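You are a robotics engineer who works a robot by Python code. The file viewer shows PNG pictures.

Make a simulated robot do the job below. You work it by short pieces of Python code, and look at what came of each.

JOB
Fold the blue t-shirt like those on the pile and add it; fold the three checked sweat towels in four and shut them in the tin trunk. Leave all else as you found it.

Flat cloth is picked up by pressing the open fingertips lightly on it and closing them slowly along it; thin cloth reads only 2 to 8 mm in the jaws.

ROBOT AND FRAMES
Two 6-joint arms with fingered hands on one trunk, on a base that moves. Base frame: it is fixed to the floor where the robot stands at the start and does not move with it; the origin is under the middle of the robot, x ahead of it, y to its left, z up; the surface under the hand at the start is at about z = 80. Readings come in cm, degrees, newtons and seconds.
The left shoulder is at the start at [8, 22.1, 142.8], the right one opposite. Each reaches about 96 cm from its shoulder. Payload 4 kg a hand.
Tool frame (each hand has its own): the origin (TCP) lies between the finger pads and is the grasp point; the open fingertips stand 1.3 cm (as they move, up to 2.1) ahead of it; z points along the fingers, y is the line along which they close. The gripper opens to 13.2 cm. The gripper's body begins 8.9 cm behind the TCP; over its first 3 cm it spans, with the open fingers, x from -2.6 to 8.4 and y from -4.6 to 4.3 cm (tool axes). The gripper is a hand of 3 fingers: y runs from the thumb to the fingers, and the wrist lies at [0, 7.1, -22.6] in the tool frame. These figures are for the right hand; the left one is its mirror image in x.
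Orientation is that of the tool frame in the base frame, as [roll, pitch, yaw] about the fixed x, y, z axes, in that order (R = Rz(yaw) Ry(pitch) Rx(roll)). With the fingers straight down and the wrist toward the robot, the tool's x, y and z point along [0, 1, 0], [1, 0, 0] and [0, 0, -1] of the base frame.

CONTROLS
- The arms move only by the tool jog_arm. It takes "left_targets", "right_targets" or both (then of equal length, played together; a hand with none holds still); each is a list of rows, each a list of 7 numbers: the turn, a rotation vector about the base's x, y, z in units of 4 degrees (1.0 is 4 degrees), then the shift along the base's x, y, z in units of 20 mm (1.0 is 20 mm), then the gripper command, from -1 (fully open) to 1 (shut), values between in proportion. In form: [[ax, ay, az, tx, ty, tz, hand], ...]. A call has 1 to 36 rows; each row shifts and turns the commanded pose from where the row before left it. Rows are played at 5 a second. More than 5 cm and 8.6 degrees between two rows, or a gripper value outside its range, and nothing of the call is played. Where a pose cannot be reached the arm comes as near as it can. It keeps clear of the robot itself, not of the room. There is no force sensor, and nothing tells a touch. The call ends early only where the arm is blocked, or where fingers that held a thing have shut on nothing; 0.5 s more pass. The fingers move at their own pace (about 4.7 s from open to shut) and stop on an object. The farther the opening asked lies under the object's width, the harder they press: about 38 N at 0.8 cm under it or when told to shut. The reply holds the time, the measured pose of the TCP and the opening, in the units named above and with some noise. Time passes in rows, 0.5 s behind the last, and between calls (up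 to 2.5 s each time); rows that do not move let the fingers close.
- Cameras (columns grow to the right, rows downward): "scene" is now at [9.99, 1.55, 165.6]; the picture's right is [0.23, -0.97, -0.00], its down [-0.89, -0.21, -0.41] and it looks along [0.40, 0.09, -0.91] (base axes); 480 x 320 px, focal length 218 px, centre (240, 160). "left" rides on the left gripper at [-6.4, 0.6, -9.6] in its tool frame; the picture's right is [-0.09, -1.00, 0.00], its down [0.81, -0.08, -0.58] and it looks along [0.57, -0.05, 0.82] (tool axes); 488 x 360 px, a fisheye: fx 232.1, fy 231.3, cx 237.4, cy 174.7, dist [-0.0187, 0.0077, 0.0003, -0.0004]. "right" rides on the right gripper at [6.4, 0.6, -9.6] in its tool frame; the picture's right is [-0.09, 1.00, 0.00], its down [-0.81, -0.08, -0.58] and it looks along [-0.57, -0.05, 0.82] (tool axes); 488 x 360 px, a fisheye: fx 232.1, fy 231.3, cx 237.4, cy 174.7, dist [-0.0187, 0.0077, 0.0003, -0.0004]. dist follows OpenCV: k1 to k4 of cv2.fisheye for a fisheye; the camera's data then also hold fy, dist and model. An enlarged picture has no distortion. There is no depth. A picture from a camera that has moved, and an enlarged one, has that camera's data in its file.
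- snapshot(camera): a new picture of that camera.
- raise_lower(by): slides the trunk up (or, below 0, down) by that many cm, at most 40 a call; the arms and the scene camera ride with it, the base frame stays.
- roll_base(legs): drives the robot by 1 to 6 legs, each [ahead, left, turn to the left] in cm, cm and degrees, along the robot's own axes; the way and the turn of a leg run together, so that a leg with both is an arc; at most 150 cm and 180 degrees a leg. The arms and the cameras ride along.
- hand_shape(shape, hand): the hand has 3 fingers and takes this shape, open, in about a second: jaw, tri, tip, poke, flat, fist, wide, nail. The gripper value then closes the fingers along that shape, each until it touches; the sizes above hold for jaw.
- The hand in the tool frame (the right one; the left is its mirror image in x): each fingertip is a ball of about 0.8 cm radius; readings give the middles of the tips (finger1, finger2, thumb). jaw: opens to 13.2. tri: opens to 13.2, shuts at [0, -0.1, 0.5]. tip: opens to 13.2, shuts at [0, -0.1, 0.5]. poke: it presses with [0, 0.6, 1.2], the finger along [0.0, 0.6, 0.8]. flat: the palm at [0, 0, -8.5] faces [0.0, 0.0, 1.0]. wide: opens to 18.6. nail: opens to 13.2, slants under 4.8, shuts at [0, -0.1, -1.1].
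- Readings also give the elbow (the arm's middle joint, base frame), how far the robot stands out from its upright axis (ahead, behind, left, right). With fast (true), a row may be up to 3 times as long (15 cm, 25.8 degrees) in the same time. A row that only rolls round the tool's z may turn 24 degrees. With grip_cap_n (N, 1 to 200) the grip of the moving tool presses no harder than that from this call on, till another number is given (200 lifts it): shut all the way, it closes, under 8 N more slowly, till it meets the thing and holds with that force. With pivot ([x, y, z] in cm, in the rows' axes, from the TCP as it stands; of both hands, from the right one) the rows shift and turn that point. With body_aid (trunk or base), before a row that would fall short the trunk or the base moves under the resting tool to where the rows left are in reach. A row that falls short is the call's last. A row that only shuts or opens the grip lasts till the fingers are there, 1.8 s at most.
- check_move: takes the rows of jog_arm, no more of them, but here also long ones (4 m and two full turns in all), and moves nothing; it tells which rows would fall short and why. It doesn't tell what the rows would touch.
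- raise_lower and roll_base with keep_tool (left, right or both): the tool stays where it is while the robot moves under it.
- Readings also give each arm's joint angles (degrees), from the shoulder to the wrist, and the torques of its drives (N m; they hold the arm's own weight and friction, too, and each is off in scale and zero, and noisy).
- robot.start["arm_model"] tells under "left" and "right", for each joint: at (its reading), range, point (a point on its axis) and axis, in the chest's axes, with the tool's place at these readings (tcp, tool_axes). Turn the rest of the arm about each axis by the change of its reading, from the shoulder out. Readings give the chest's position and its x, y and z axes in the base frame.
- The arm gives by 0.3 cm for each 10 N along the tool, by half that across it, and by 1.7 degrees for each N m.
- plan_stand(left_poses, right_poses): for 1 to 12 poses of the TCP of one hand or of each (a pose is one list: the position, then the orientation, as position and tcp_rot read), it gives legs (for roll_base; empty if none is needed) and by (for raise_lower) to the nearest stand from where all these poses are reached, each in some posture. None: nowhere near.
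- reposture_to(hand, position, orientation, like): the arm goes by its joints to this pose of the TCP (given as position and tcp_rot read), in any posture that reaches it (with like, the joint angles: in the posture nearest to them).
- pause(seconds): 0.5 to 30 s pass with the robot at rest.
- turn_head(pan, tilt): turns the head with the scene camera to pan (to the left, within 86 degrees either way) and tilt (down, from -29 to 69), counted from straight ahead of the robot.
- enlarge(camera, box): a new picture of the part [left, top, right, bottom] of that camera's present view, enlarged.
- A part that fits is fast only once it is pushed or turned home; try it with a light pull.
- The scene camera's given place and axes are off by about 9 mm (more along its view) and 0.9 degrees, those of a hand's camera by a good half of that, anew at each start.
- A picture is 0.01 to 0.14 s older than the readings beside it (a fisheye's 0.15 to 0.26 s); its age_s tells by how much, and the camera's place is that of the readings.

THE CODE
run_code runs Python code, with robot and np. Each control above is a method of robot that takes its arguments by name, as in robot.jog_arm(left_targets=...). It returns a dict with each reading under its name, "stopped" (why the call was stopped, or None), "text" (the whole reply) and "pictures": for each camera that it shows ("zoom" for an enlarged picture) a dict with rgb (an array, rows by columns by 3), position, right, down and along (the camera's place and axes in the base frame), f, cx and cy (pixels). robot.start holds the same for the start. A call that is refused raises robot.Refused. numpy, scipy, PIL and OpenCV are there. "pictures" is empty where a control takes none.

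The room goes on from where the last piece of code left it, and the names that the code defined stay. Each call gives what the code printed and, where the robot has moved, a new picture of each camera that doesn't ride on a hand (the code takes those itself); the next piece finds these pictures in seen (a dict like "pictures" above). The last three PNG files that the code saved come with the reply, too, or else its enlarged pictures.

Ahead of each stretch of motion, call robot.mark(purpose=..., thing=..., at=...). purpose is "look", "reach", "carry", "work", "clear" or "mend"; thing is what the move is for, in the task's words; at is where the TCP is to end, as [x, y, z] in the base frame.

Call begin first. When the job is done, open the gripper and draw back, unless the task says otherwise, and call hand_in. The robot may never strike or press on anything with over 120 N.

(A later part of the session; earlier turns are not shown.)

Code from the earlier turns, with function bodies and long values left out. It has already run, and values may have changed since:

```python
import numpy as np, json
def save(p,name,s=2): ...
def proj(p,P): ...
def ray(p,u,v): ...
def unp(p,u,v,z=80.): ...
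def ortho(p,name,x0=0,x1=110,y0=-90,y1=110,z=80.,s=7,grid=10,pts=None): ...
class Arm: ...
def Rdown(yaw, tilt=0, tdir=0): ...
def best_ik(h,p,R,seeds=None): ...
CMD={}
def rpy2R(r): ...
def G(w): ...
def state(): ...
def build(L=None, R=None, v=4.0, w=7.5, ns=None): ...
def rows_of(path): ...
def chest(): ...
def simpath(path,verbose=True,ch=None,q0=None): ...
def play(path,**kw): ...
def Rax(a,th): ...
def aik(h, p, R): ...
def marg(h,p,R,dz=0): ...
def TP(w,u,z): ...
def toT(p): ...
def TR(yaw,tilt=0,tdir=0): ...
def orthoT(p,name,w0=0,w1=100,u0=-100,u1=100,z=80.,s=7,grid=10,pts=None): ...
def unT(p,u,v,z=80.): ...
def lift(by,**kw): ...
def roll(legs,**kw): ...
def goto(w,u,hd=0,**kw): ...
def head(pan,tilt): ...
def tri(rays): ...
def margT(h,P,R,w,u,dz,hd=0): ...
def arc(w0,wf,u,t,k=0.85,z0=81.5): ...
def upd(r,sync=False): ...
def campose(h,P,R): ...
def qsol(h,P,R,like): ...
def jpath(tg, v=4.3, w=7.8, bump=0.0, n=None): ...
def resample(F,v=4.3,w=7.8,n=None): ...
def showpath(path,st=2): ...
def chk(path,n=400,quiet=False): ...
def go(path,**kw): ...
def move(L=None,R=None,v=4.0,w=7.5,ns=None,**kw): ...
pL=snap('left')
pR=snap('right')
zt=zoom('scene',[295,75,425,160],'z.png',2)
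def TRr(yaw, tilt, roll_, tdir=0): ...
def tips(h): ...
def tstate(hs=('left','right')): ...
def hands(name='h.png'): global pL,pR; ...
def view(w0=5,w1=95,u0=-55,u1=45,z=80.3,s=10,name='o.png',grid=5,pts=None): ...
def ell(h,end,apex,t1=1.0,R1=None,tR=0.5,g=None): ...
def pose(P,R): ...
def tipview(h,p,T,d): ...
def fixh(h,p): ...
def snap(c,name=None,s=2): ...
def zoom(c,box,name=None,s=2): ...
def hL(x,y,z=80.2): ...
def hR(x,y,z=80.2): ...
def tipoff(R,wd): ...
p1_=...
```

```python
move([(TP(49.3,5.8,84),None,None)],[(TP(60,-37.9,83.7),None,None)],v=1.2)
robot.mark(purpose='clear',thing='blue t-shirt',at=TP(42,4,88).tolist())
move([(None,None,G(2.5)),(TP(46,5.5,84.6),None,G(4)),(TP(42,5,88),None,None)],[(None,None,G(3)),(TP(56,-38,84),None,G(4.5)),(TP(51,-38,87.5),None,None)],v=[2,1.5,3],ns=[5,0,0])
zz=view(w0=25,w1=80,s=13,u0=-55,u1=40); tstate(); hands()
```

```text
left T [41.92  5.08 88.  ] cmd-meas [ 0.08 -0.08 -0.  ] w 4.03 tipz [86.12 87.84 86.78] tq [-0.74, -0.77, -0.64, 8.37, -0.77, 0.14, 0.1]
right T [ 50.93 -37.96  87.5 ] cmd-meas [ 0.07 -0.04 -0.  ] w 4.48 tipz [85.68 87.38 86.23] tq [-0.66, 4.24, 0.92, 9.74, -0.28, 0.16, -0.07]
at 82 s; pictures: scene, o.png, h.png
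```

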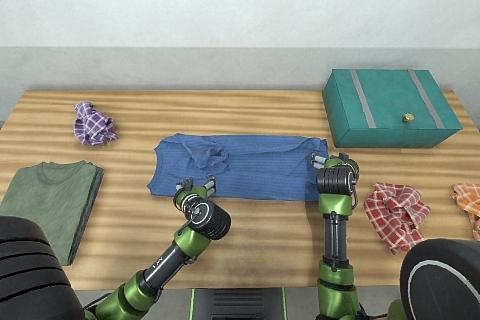

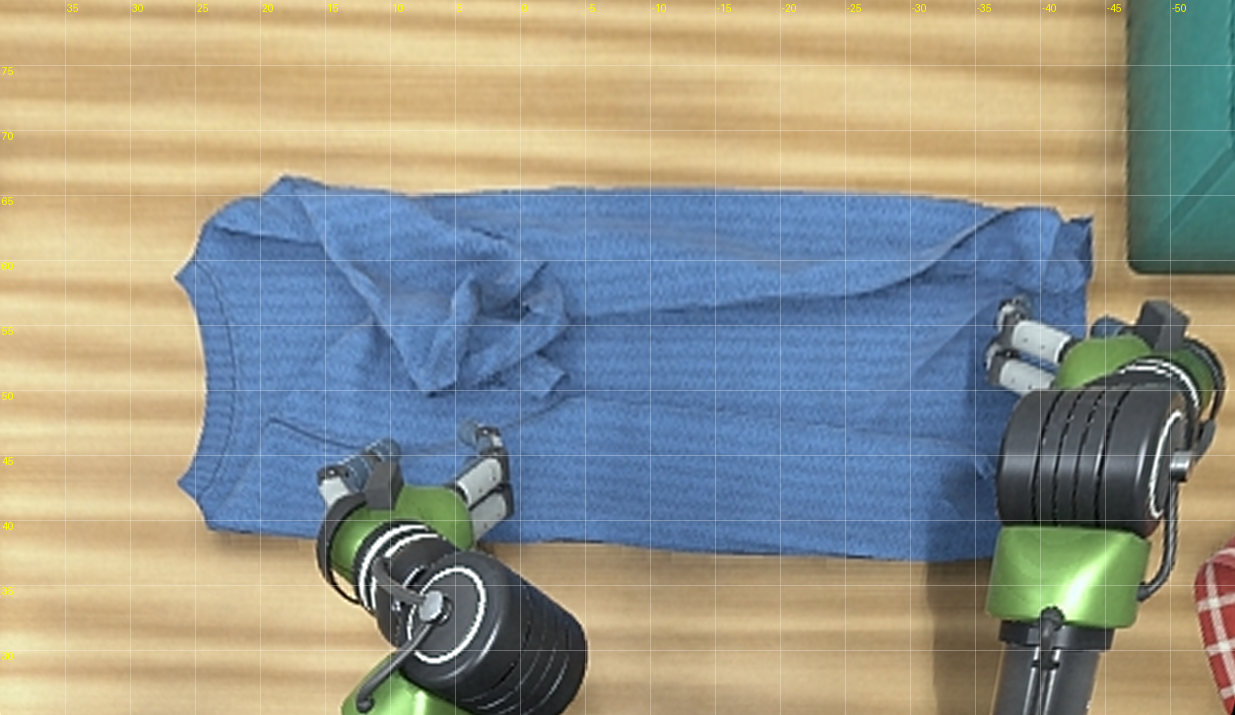

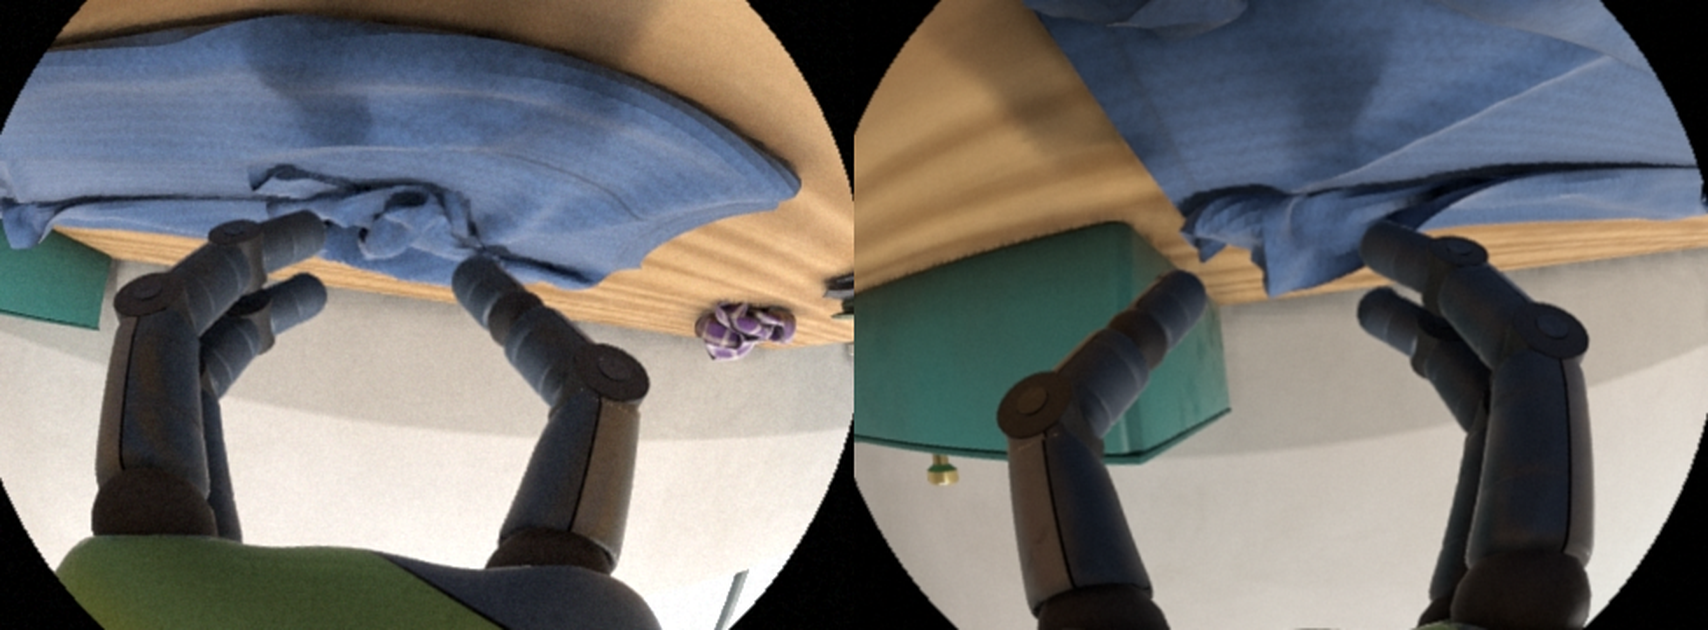

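```python
a=zoom('scene',[280,125,345,170],'z.png',2); b=zoom('right',[150,70,330,190],'z2.png',2)
X,e=tri([(pR,(1272-854)/1.75,295/1.75),(zz,*proj(zz,TP(64,-41.2,80.3)))]); print(toT(X),e)
print(hR(1025,5),hR(1185,215))
```

```text
[ 60.39032609 -38.70447776  85.5800638 ] [0.19, 0.19]
[ 44.4 -43.5  80.2] [ 60.1 -42.9  80.2]
at 82 s; pictures: z.png, z2.png
```

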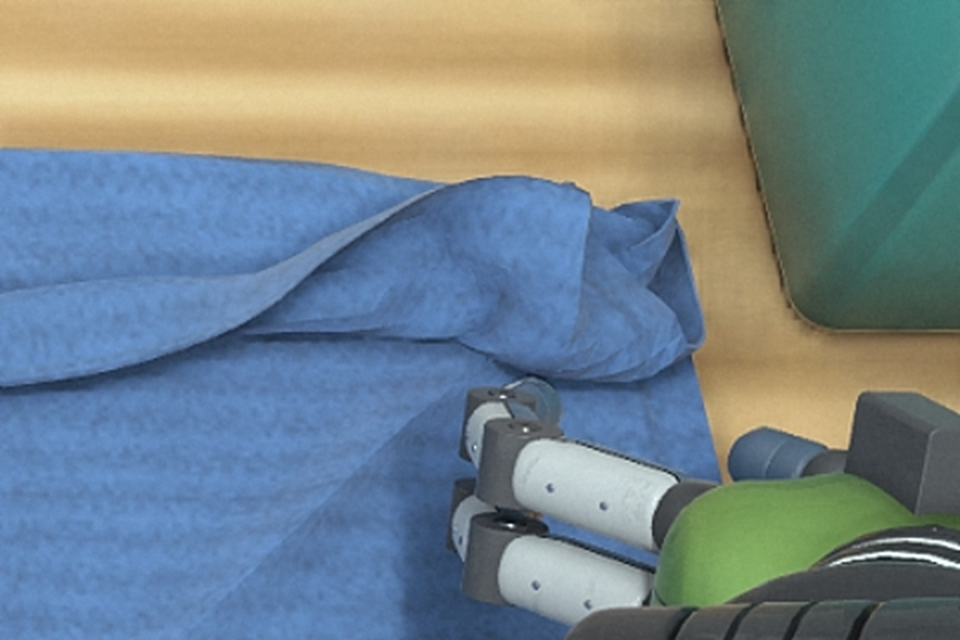

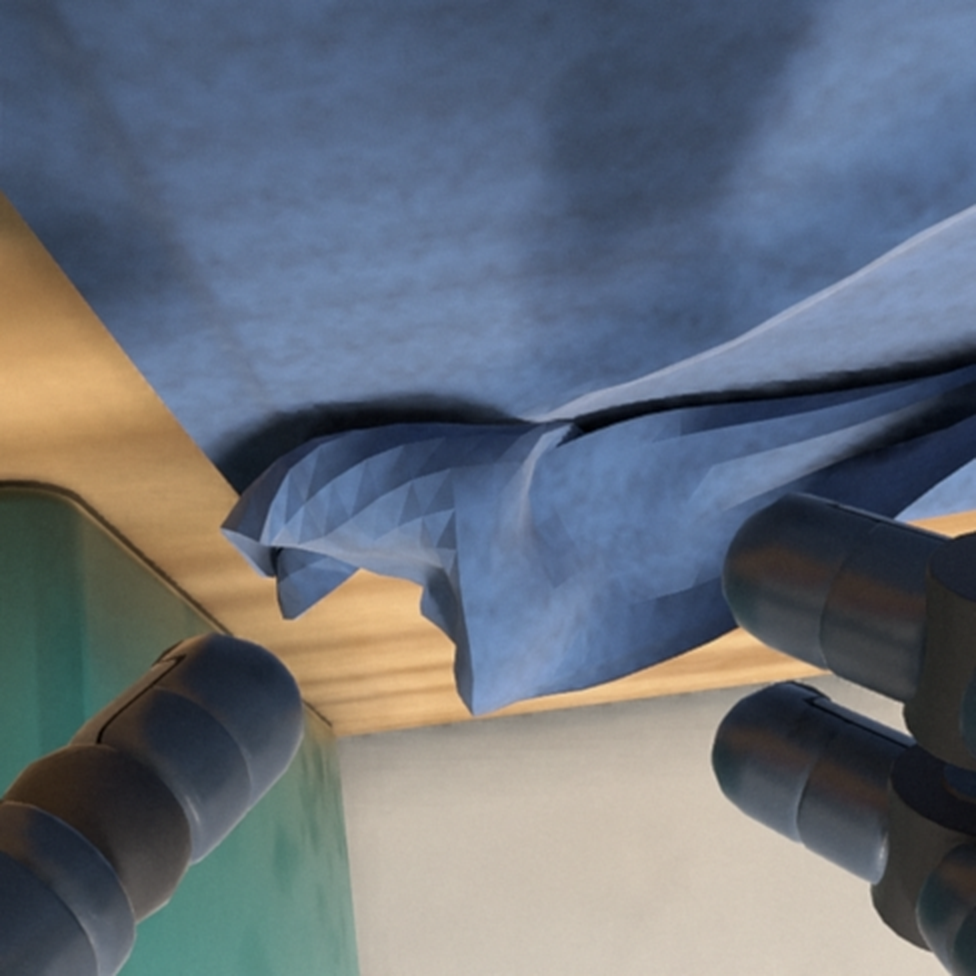

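```python
print('trunk side',hR(1135,228),hR(1180,280),hR(1100,224))
for wb in(3,0,-2):
  for dz in(0,4,8):
    out=[]
    for tl,tr in((15,15),(20,25)):
        out.append([round(margT('left',TP(60,u,z),TR(90,tl),wb,-25,dz)) for u,z in((-40,82),(-33,92),(-24,98),(-12,84))]+[round(margT('right',TP(41,u,z),TR(-90,tr),wb,-25,dz)) for u,z in((-41,82),(-33,92),(-24,98),(-12,84))])
    print(wb,dz,out)
```

```text
trunk side [ 60.7 -46.2  80.2] [ 73.6 -47.   80.2] [ 59.2 -47.9  80.2]
3 0 [[48, 40, 26, 34, 34, 19, 17, 42], [51, 44, 30, 38, 33, 17, 14, 40]]
3 4 [[37, 46, 31, 39, 39, 25, 21, 45], [41, 50, 35, 43, 40, 23, 19, 42]]
3 8 [[22, 52, 36, 44, 43, 32, 27, 48], [27, 56, 40, 48, 42, 30, 25, 44]]
0 0 [[39, 41, 27, 35, 33, 23, 20, 46], [43, 45, 30, 39, 36, 20, 17, 45]]
0 4 [[27, 47, 32, 40, 38, 29, 25, 49], [32, 51, 36, 44, 43, 26, 22, 47]]
0 8 [[-99, 53, 37, 46, 43, 35, 30, 53], [12, 57, 41, 49, 46, 33, 28, 50]]
-2 0 [[33, 42, 27, 36, 33, 25, 23, 49], [38, 46, 31, 40, 38, 23, 20, 48]]
-2 4 [[16, 48, 32, 41, 38, 31, 28, 52], [24, 51, 36, 45, 45, 29, 25, 51]]
-2 8 [[-99, 50, 38, 46, 43, 37, 33, 56], [-99, 53, 41, 49, 49, 35, 30, 54]]
at 82 s; pictures: none, as the robot has not moved
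```

```python
robot.mark(purpose='reach',thing='blue t-shirt',at=TP(60,-39.6,82).tolist())
lift(14); goto(2.5,-25); state()
RL=TR(90,15); RR=TR(-90,15)
path=jpath({'left':(TP(64,-38.5,90),RL,G(4.6)),'right':(TP(40,-41,88),RR,G(5))},bump={'left':2,'right':2})
showpath(path); simpath(path); chk(path)
```

```text
base T [  2.2 -25.    0. ] -0.2
left [42.79, -0.68, 102.05] [175.6, -46.8, 18.7] w 4.03 q [-46.1, -26.1, 0.0, 133.2, -58.2, -102.8, -40.9] cmd-meas [0. 0. 0.]
right [62.95, -39.8, 101.43] [175.8, 44.7, -167.7] w 4.48 q [3.0, -20.2, 0.0, 129.4, -38.6, -69.4, -74.6] cmd-meas [0. 0. 0.]
base [8.66, -23.6, 15.0] chest [8.88, -23.88, 146.7] t 86.6 stopped None
left [[44, -16, 101], [47, -19, 99], [49, -22, 98], [52, -25, 98], [55, -27, 97], [57, -28, 96], [59, -30, 95], [61, -31, 93], [62, -32, 92], [63, -33, 91], [63, -35, 90], [64, -37, 90], [64, -38, 90]]
right [[51, -53, 102], [52, -51, 102], [53, -51, 102], [53, -50, 102], [53, -50, 102], [52, -49, 100], [51, -49, 99], [50, -49, 97], [49, -48, 95], [47, -47, 93], [45, -45, 91], [42, -43, 89], [40, -41, 88]]
left rows 26 maxerr 0.00 bad [] qmin [ -45.  -23.    0.   60.  -54. -101.  -36.] qmax [-30.  29.   0. 130.  32. -60. 106.] end [-30.  29.   0.  60.  32. -60. 106.] step 6
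right rows 26 maxerr 0.00 bad [] qmin [  1. -21.   0. 116. -35. -84. -69.] qmax [  3. -19.   0. 128.  41. -71.  83.] end [  1. -21.   0. 116.  41. -84.  83.] step 7
every row is in reach
at 87 s; pictures: scene
```

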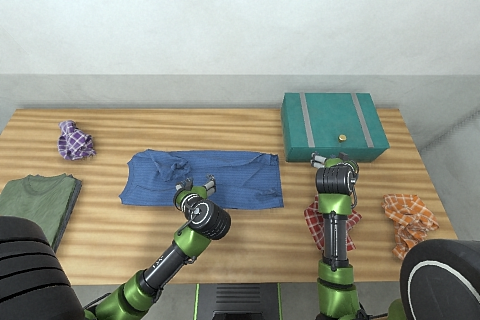

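```python
zz=view(w0=25,w1=80,s=13,u0=-55,u1=40); zoom('scene',[235,140,300,215],'z.png',2)
go(path); tstate(); hands()
```

```text
left T [ 64.02 -38.4   89.95] cmd-meas [-0.02 -0.1   0.05] w 4.48 tipz [88.96 88.36 88.71] tq [0.25, 25.59, -1.17, 7.84, 0.51, 0.39, -0.06]
right T [ 40.02 -40.91  87.97] cmd-meas [-0.02 -0.09  0.03] w 4.83 tipz [86.93 86.43 86.8 ] tq [0.26, 2.57, 0.25, 9.34, 0.69, 0.08, -0.22]
at 92 s; pictures: scene, o.png, z.png, h.png
```

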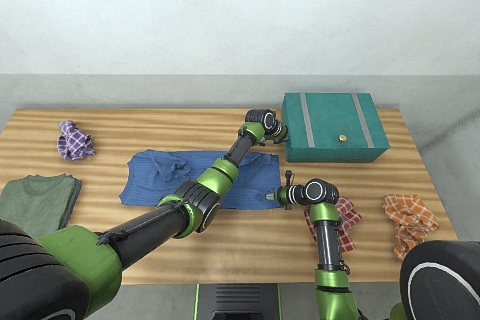

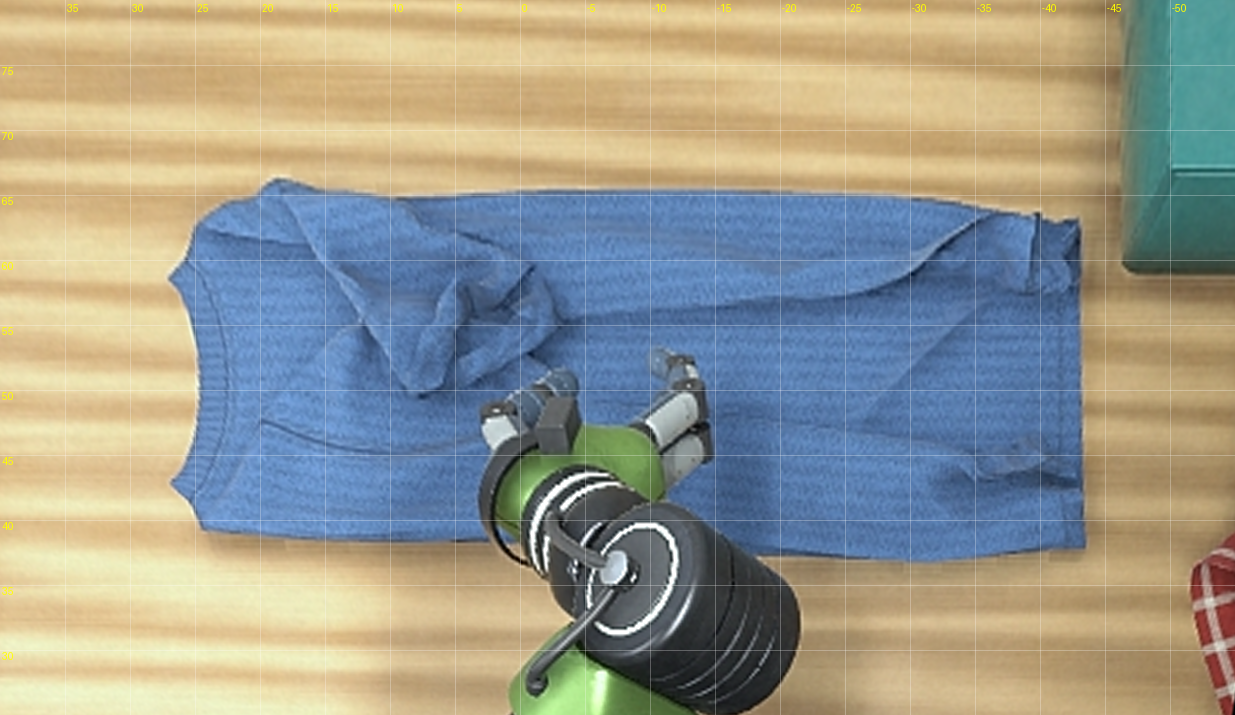

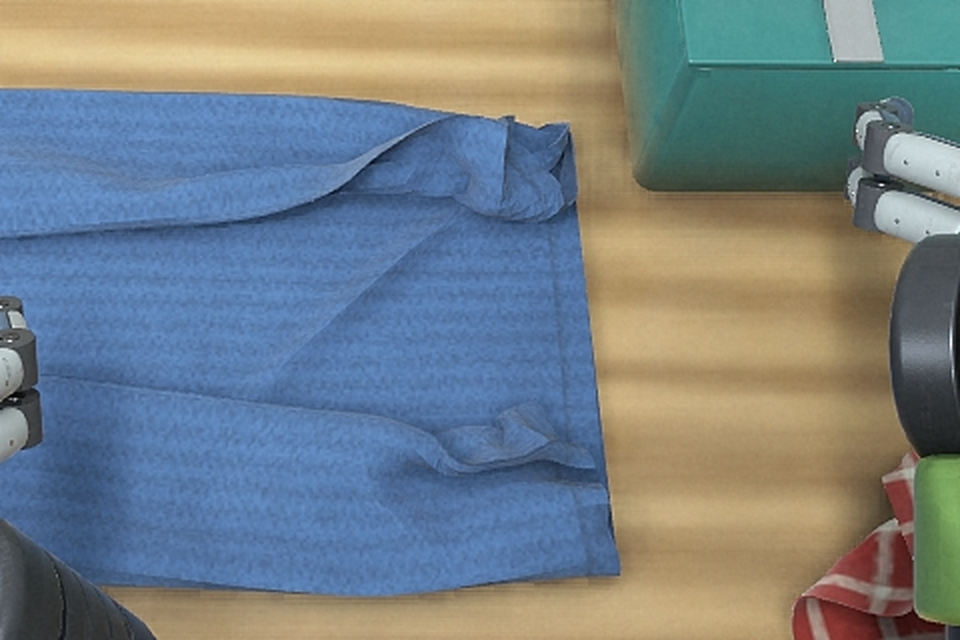

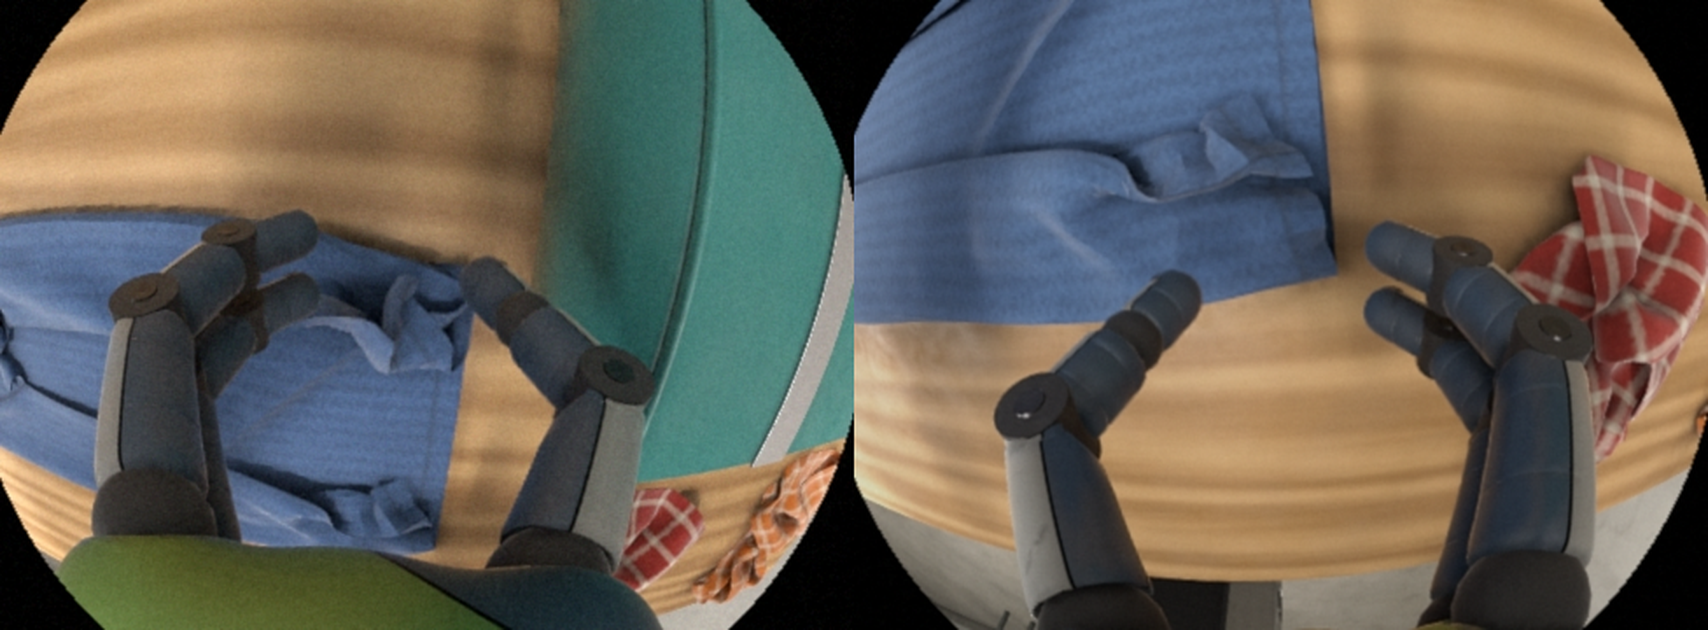

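```python
print('far corner',hL(468,268,80.5),'hem',hL(462,380),hL(437,548),'crease',hL(370,245,80.4),hL(250,215,80.4))
print('trunk base',hL(552,100,80),hL(540,250,80))
for zl in(92,93,94,95): print('lid edge',zl,hL(716,100,zl),hL(680,320,zl))
print('near corner',hR(1336,273),'hem',hR(1322,100),'crease',hR(1210,303,80.4),hR(1000,323,80.4))
print(tips('left').round(1))
for u_,v_ in((653,385),(525,560),(620,560)): print('knuckle px at 5.5cm',toT(pL['position']+ray(pL,u_/1.75,v_/1.75)*9.0).round(1))
# trunk geometry from the scene
print([unT(zt,x/2,y/2,80).round(1) for x,y in((150,570),(725,572),(88,243))])
for zl in(92,93,94,95): print(zl,[unT(zt,x/2,y/2,zl).round(1) for x,y in((217,464),(868,466),(138,105),(709,110))])
```

```text
far corner [ 62.2 -42.7  80.5] hem [ 54.8 -43.4  80.2] [ 36.6 -44.   80.2] crease [ 63.  -37.2  80.4] [ 64.4 -30.2  80.4]
trunk base [ 72.4 -46.5  80. ] [ 63.6 -46.9  80. ]
lid edge 92 [ 71.4 -48.   92. ] [ 64.1 -48.1  92. ]
lid edge 93 [ 71.1 -47.1  93. ] [ 64.5 -47.2  93. ]
lid edge 94 [ 70.7 -46.2  94. ] [ 64.8 -46.3  94. ]
lid edge 95 [ 70.3 -45.3  95. ] [ 65.1 -45.4  95. ]
near corner [ 38.4 -43.3  80.2] hem [ 46.8 -43.2  80.2] crease [ 37.4 -37.   80.4] [ 37.2 -23.4  80.4]
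[[ 65.3 -35.3  89.8]
 [ 63.  -35.4  89.2]
 [ 64.1 -41.7  89.5]]
knuckle px at 5.5cm [ 64.  -44.2  96.1]
knuckle px at 5.5cm [ 60.6 -41.8  97.6]
knuckle px at 5.5cm [ 61.1 -43.6  98.3]
[array([ 59.1, -46.6,  80. ]), array([ 58.9, -86.2,  80. ]), array([ 88.4, -46.6,  80. ])]
92 [array([ 59.7, -47.3,  92. ]), array([ 59.5, -87.9,  92. ]), array([ 90.5, -47.3,  92. ]), array([ 90. , -87.9,  92. ])]
93 [array([ 59.1, -46.8,  93. ]), array([ 58.9, -87. ,  93. ]), array([ 89.5, -46.8,  93. ]), array([ 89., -87.,  93.])]
94 [array([ 58.4, -46.3,  94. ]), array([ 58.2, -86. ,  94. ]), array([ 88.5, -46.3,  94. ]), array([ 87.9, -86. ,  94. ])]
95 [array([ 57.7, -45.9,  95. ]), array([ 57.5, -85.1,  95. ]), array([ 87.4, -45.9,  95. ]), array([ 86.9, -85.1,  95. ])]
at 92 s; pictures: none, as the robot has not moved
```

```python
RL=TRr(90,15,5); RR=TR(-90,15)
move([(TP(63,-39.0,84),RL,None),(TP(60,-39.2,82.3),None,None),(TP(59.8,-39.2,81.3),None,None)],[(TP(41,-41.2,84),RR,None),(TP(41,-41.2,82.2),None,None),(TP(41,-41.2,81.15),None,None)],v=[2.5,1.3,0.6]); tstate()
move([(None,None,1.0),(None,None,1.0)],[(None,None,1.0),(None,None,1.0)],ns=[11,2]); tstate()
robot.mark(purpose='work',thing='blue t-shirt',at=TP(60,20,84).tolist())
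move([(TP(59.8,-38,86.5),None,None)],[(TP(41,-39.5,86.5),None,None)],v=2); tstate(); hands()
```

```text
left T [ 60.06 -39.26  81.95] cmd-meas [-0.26  0.06 -0.65] w 4.52 tipz [81.19 80.61 80.69] tq [-1.07, 11.07, -1.05, 0.84, 0.64, -1.11, 0.62]
right T [ 41.04 -41.08  81.71] cmd-meas [-0.04 -0.12 -0.56] w 4.94 tipz [80.68 80.22 80.53] tq [-1.34, -0.62, -0.64, 3.09, -0.04, -0.48, 0.1]
left T [ 59.88 -39.07  81.63] cmd-meas [-0.08 -0.13 -0.33] w 1.48 tipz [81.   80.4  81.04] tq [-0.92, 17.88, -0.39, 4.16, 0.84, 0.01, 0.22]
right T [ 41.05 -41.05  81.42] cmd-meas [-0.05 -0.15 -0.27] w 1.25 tipz [80.78 80.15 80.67] tq [-0.13, 2.22, 0.15, 6.32, 0.16, -0.24, -0.1]
left T [ 59.82 -37.86  86.47] cmd-meas [-0.02 -0.14  0.03] w 1.22 tipz [85.88 85.17 85.87] tq [-0.35, 22.74, -0.84, 8.36, 0.28, 0.34, 0.01]
right T [ 40.97 -39.38  86.5 ] cmd-meas [ 0.03 -0.12 -0.  ] w 0.84 tipz [85.55 85.16 85.74] tq [-0.36, 3.84, 0.81, 9.66, 0.73, -0.14, -0.09]
at 101 s; pictures: scene, h.png
```

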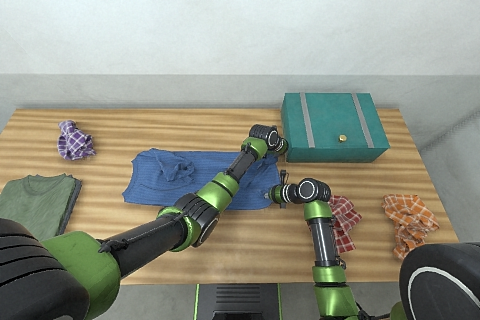

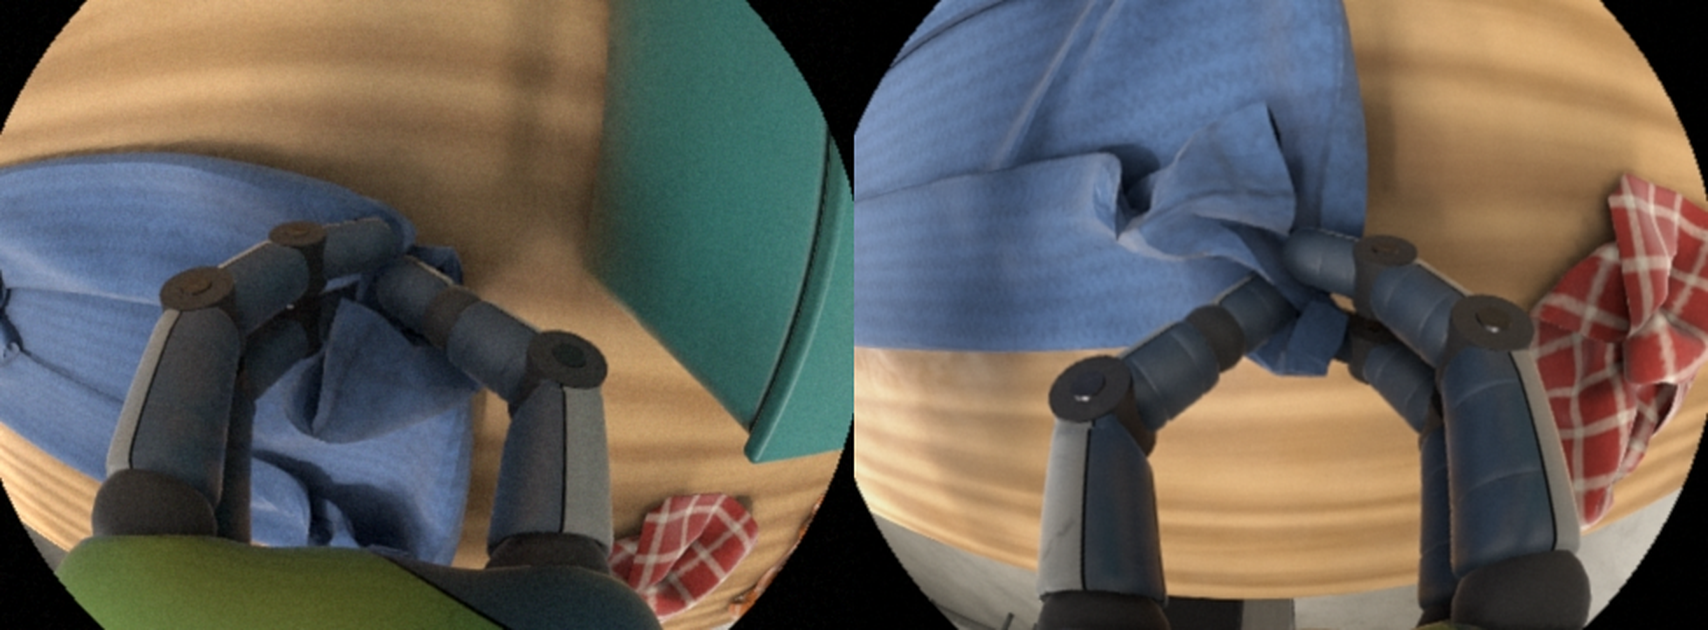

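```python
move([(TP(60.3,-35,92.5),TR(90,15),None),(TP(60.8,-30.5,96.5),None,None),(TP(61,-25,98.5),None,None)],[(TP(41,-36,92.5),None,None),(TP(41,-31,96.5),None,None),(TP(41,-25.5,98.5),None,None)],v=2.2); tstate(); hands()
zoom('scene',[110,120,310,230],'z.png',3);
```

```text
left T [ 60.96 -24.81  98.4 ] cmd-meas [ 0.04 -0.19  0.1 ] w 1.22 tipz [97.75 97.02 97.85] tq [-0.43, 19.72, -0.57, 8.1, 0.57, 0.34, -0.01]
right T [ 41.04 -25.38  98.53] cmd-meas [-0.04 -0.12 -0.03] w 0.72 tipz [97.63 97.15 97.77] tq [-1.03, 9.35, -0.77, 9.86, 0.54, 0.17, -0.25]
at 104 s; pictures: scene, h.png, z.png
```

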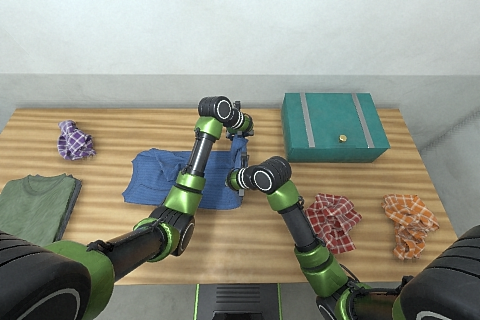

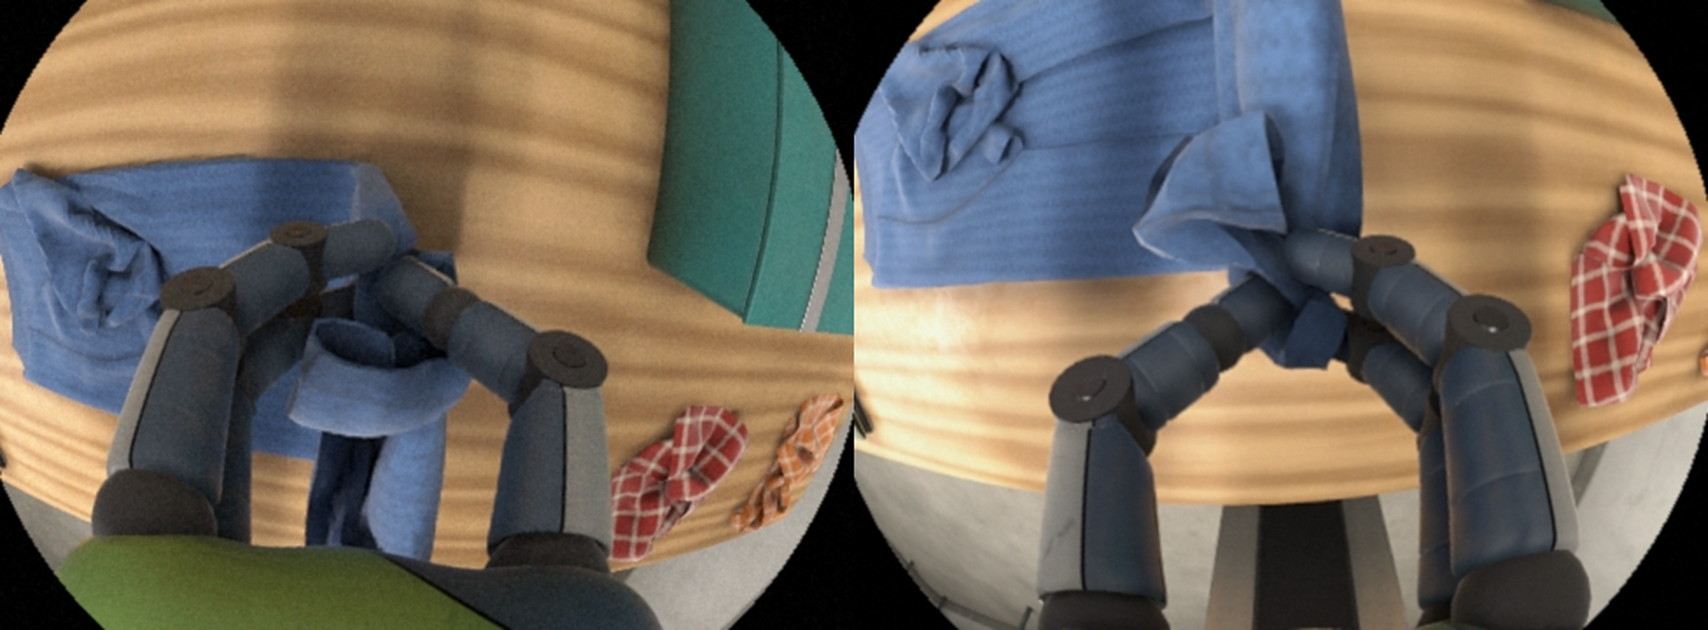

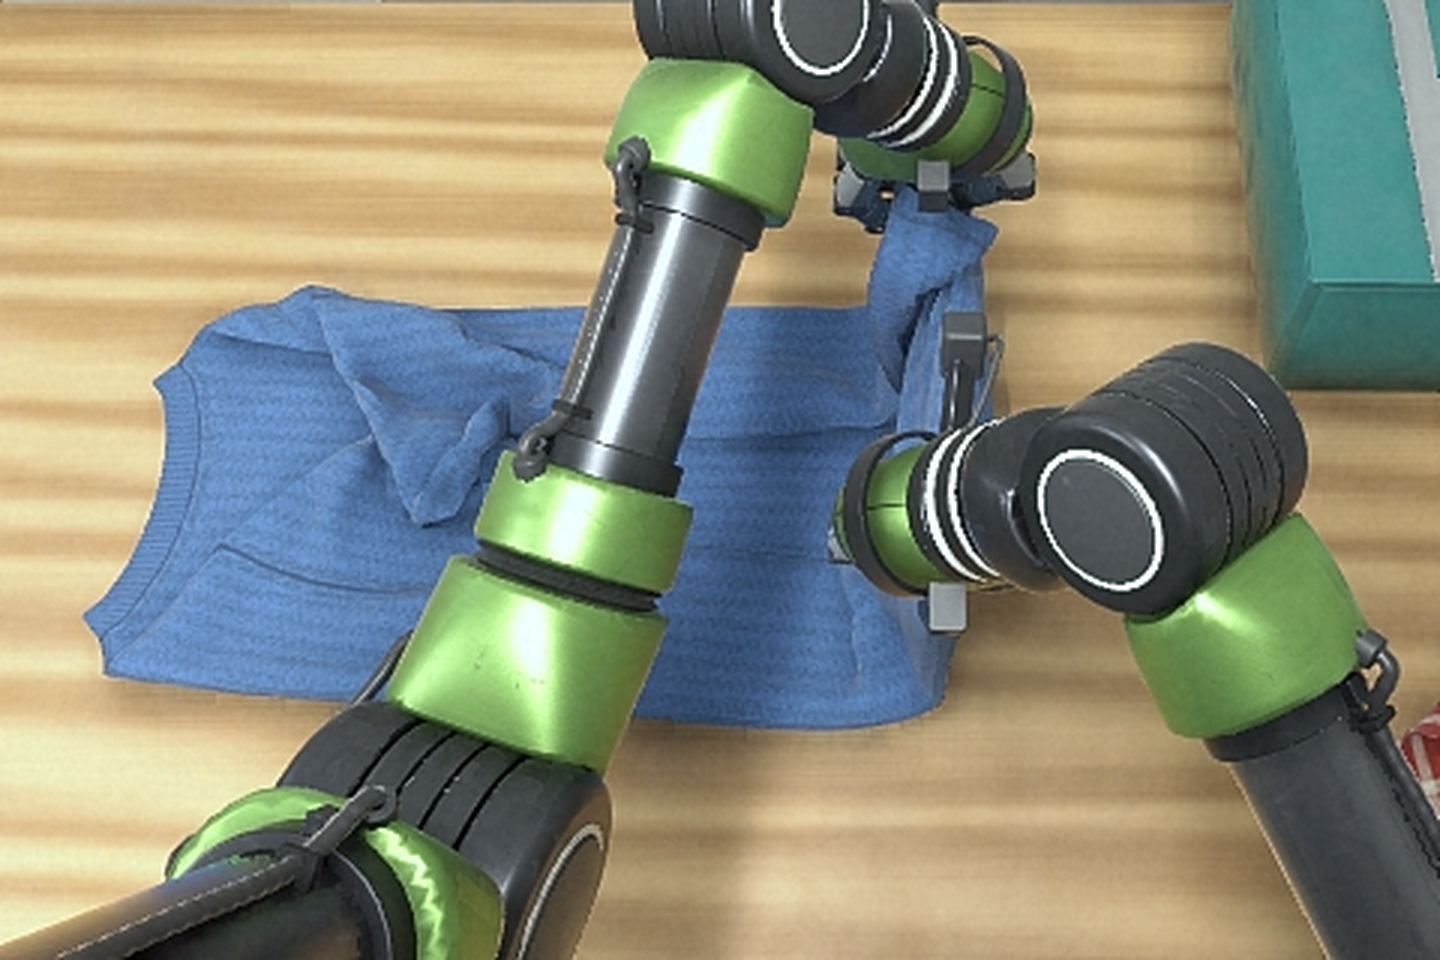

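```python
goto(2.3,5); tstate()
a=toT(CMD['left'][0]); b=toT(CMD['right'][0])
move([(TP(61.3,11,95),None,None),(TP(61.5,15.5,90.5),None,None),(TP(61.5,17.5,87),None,None)],[(TP(41.7,11,95),None,None),(TP(42,15.5,90.5),None,None),(TP(42,17.5,87),None,None)],v=2.2); tstate(); hands()
zz=view(w0=25,w1=80,s=13,u0=-35,u1=45)
```

```text
base T [2.3 4.9 0. ] 0.3
left T [61.02  5.69 98.39] cmd-meas [0. 0. 0.] w 1.22 tipz [97.74 97.01 97.84] tq [-0.41, 20.73, 0.07, 7.55, 0.62, 0.46, -0.1]
right T [41.09  4.96 98.53] cmd-meas [0. 0. 0.] w 0.72 tipz [97.63 97.15 97.77] tq [-0.08, 8.73, -0.22, 9.76, 0.42, 0.13, -0.25]
left T [61.47 17.46 87.  ] cmd-meas [ 0.03  0.04 -0.  ] w 1.22 tipz [86.35 85.61 86.45] tq [-0.63, 18.59, -0.54, 7.1, 0.58, 0.37, -0.1]
right T [41.97 17.43 87.06] cmd-meas [ 0.03  0.07 -0.06] w 0.72 tipz [86.16 85.68 86.3 ] tq [-0.02, 14.6, 0.01, 9.45, 0.49, 0.27, -0.32]
at 109 s; pictures: scene, h.png, o.png
```

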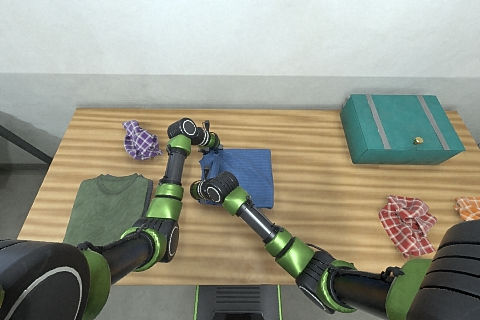

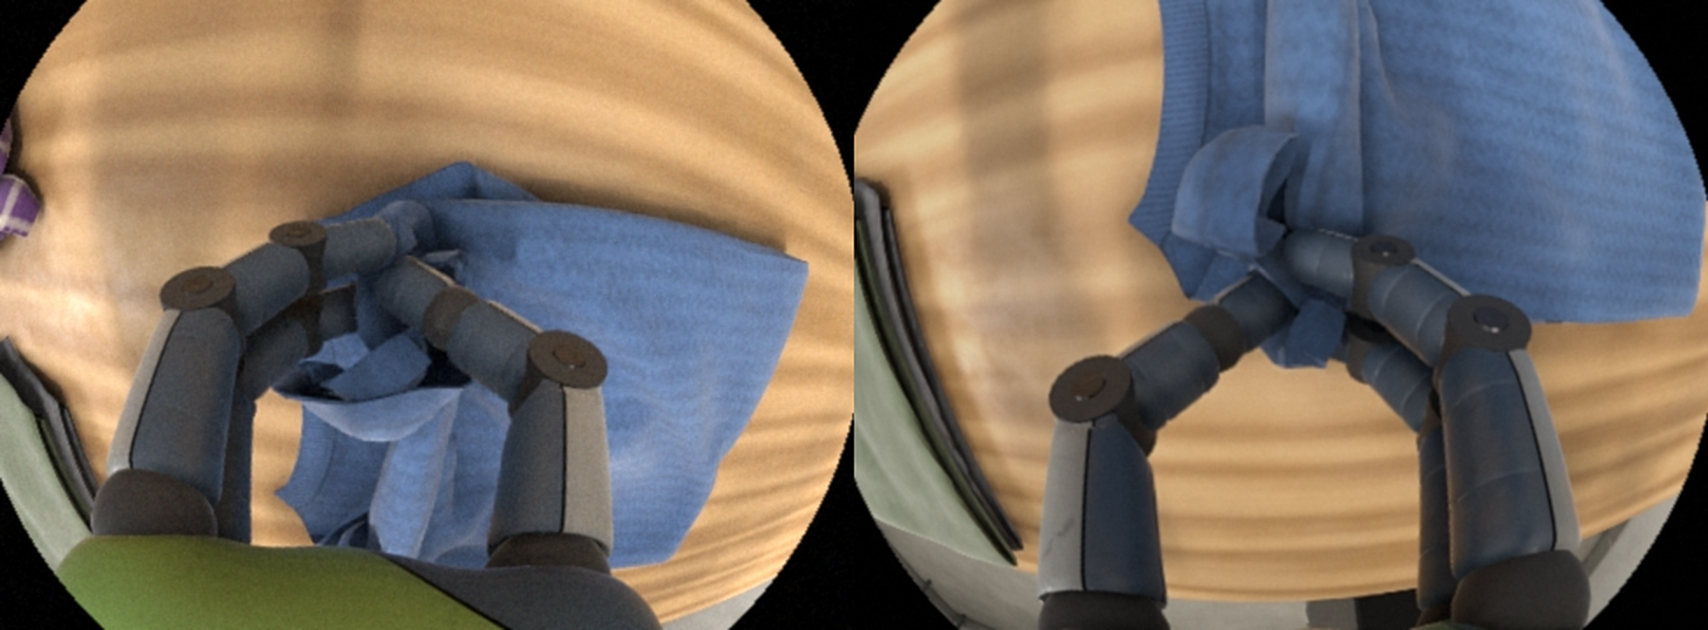

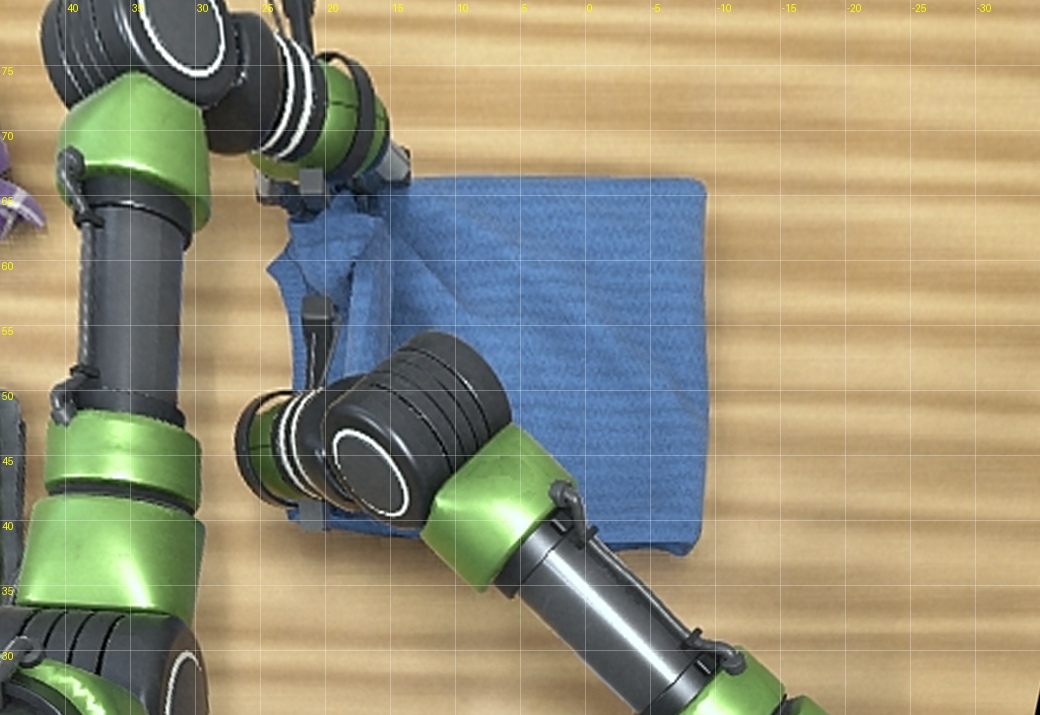

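```python
move([(TP(61.3,18.6,83.8),TRr(90,15,-12),None)],[(TP(42,18.6,83.6),TRr(-90,15,12),None)],v=1.5)
robot.mark(purpose='clear',thing='blue t-shirt',at=TP(61,24,90).tolist())
move([(None,None,G(3.5)),(TP(61.3,24.5,83.6),None,None),(TP(61,25,90),TR(90,15),G(5))],[(None,None,G(3.5)),(TP(42,24.5,83.4),None,None),(TP(42,24,90),TR(-90,15),G(5))],v=[1,1.5,3],ns=[6,0,0]); tstate(); hands()
zz=view(w0=25,w1=80,s=13,u0=-35,u1=45)
```

```text
left T [60.98 24.89 90.01] cmd-meas [ 0.02  0.11 -0.01] w 4.9 tipz [88.96 88.36 88.87] tq [-0.21, 16.81, -0.32, 7.66, 0.64, 0.2, -0.05]
right T [41.92 23.96 90.01] cmd-meas [ 0.08  0.04 -0.01] w 4.9 tipz [89.07 88.38 88.85] tq [0.01, 18.65, -0.8, 9.47, 0.28, 0.2, -0.03]
at 116 s; pictures: scene, h.png, o.png
```

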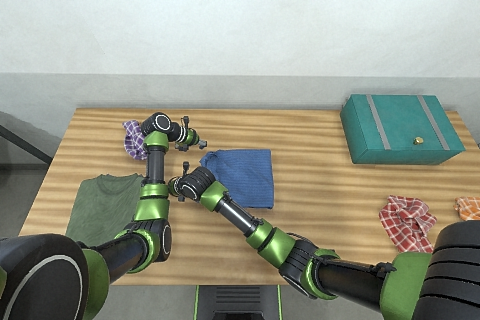

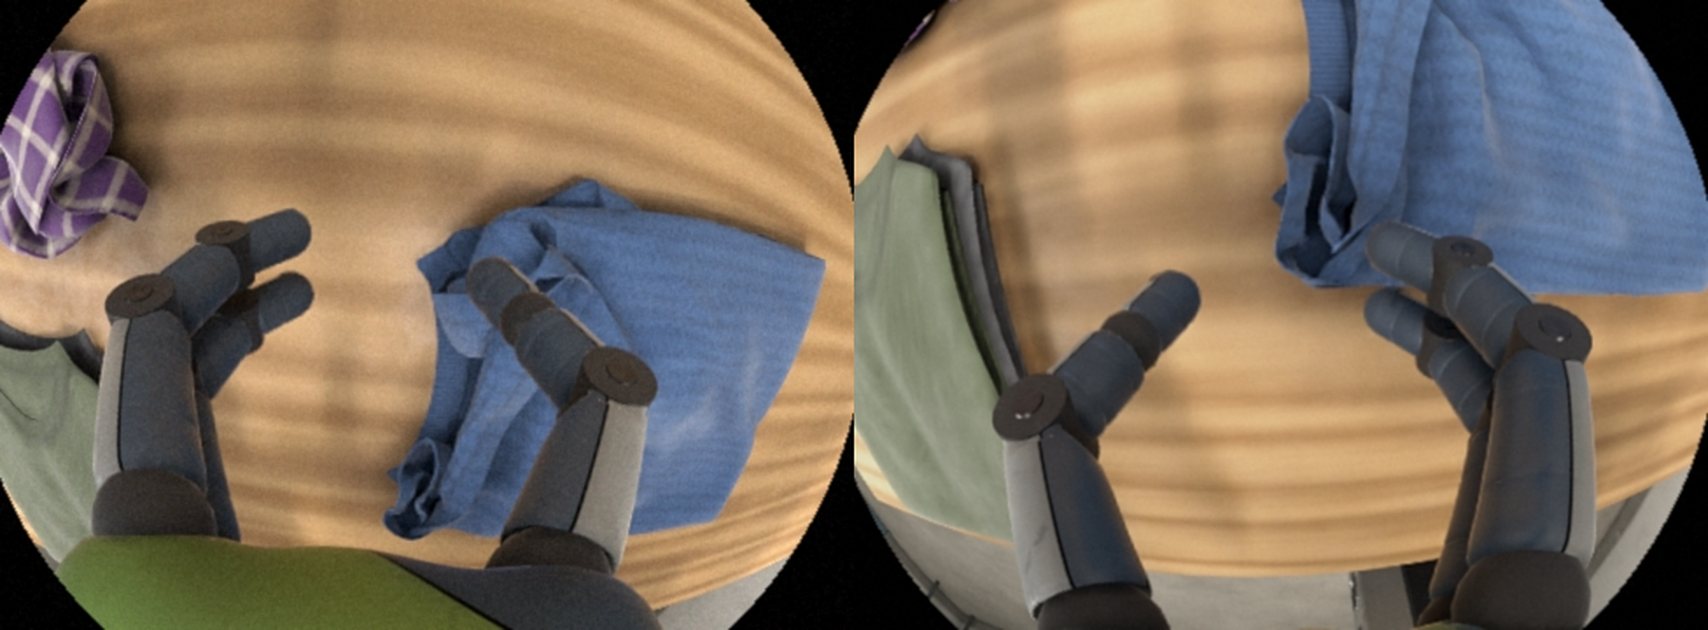

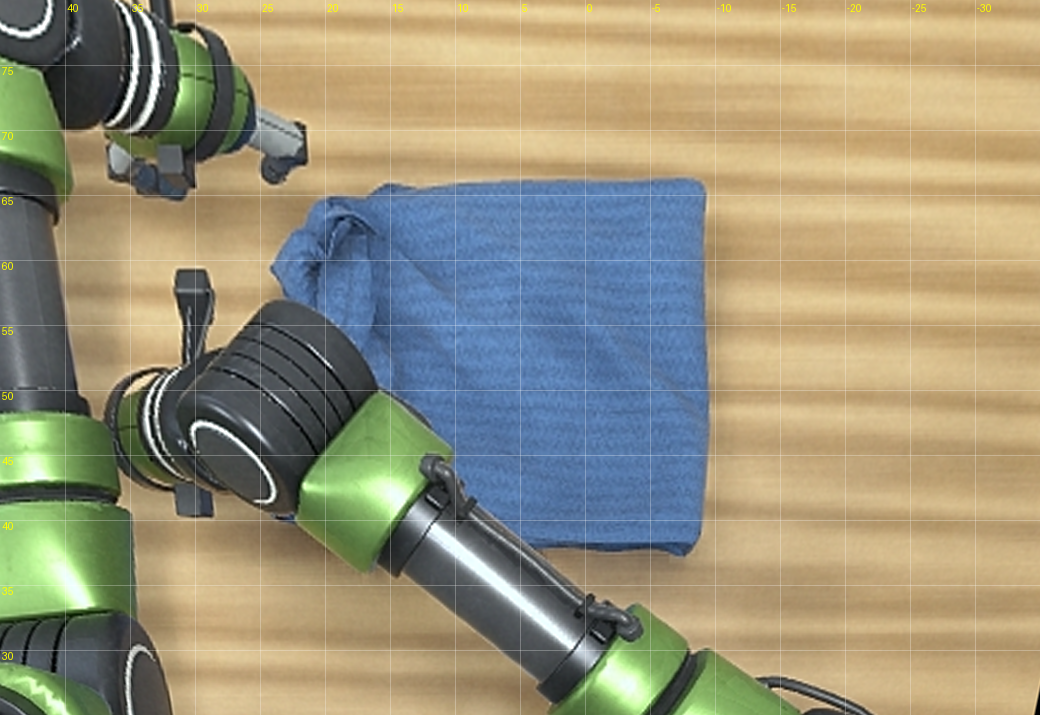

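```python
print(hL(825,262,80.8),hL(722,520,80.8),hL(780,400,80.8),hR(1703,290,80.5),hR(1600,292,80.5))
RL=TRr(-90,12,-5); RR=TRr(-90,18,-5)
robot.mark(purpose='reach',thing='blue t-shirt',at=TP(62,-7,81.5).tolist())
path=jpath({'left':(TP(62,-7,85.5),RL,G(5)),'right':(TP(41.5,-7,85.5),RR,G(5))},bump={'left':4,'right':4})
showpath(path); simpath(path); chk(path)
```

```text
[ 64.1 -13.1  80.8] [ 32.5 -16.   80.8] [ 49.9 -13.6  80.8] [ 36.7 -13.7  80.5] [37.4  2.2 80.5]
Traceback (most recent call last):
  File "code49", line 4, in <module>
    path=jpath({'left':(TP(62,-7,85.5),RL,G(5)),'right':(TP(41.5,-7,85.5),RR,G(5))},bump={'left':4,'right':4})
  File "code13", line 9, in jpath
    q0=np.array(S[h+'_joint angles'],float); q1=qsol(h,np.array(P),R,q0); A=ARM[h]
                                                ~~~~^^^^^^^^^^^^^^^^^^^^
  File "code13", line 3, in qsol
    if not s: raise RuntimeError('no ik '+h)
              ^^^^^^^^^^^^^^^^^^^^^^^^^^^^^^
RuntimeError: no ik left
at 116 s; pictures: none, as the robot has not moved
```

```python
def pair(cw,cu,z,phi,tl,tr,half=10.3,spl=0):
    d=np.array([np.cos(np.radians(phi)),np.sin(np.radians(phi))])*half
    RLx=TR(-90+phi,tl); RRx=TR(-90+phi,tr)
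    return (TP(cw+d[0],cu+d[1],z),RLx),(TP(cw-d[0],cu-d[1],z),RRx)
for ub in(-5,-12,-18):
  for dz in(0,4):
    o=[]
    for args,dd in(((51.8,-7,81.5,0,14,20),dz),((53,-2,92,8,18,24),dz),((55,2,101,25,30,36),dz),((56,2,101+16-dz,25,30,36),16),((57,-2,118,60,48,50),16),((57,-4,119,90,62,62),16)):
        l,r_=pair(*args); o.append((round(margT('left',*l,2.3,ub,dd)),round(margT('right',*r_,2.3,ub,dd))))
    print(ub,dz,o)
print('lay')
for wb in(-10,-15,-20):
    o=[]
    for cw,z_,t in((54,119,62),(50,113,58),(40,103,50),(30,94,45),(20,86.5,42)):
        l,r_=pair(cw,58.6,z_,90,t,t); o.append(round(margT('left',*l,wb,58.6,16)))
    print(wb,o)
```

```text
-5 0 [(20, 39), (6, 26), (-1, 18), (0, 19), (0, 12), (14, 14)]
-5 4 [(21, 46), (11, 32), (3, 22), (4, 23), (0, 12), (14, 14)]
-12 0 [(21, 44), (9, 32), (2, 25), (3, 26), (2, 13), (15, 13)]
-12 4 [(27, 51), (14, 38), (7, 29), (8, 31), (2, 13), (15, 13)]
-18 0 [(23, 47), (13, 39), (6, 31), (7, 31), (5, 15), (15, 12)]
-18 4 [(29, 50), (17, 45), (11, 37), (11, 37), (5, 15), (15, 12)]
lay
-10 [17, 20, 25, 36, 39]
-15 [19, 22, 25, 34, 44]
-20 [23, 24, 26, 34, 44]
at 116 s; pictures: none, as the robot has not moved
```

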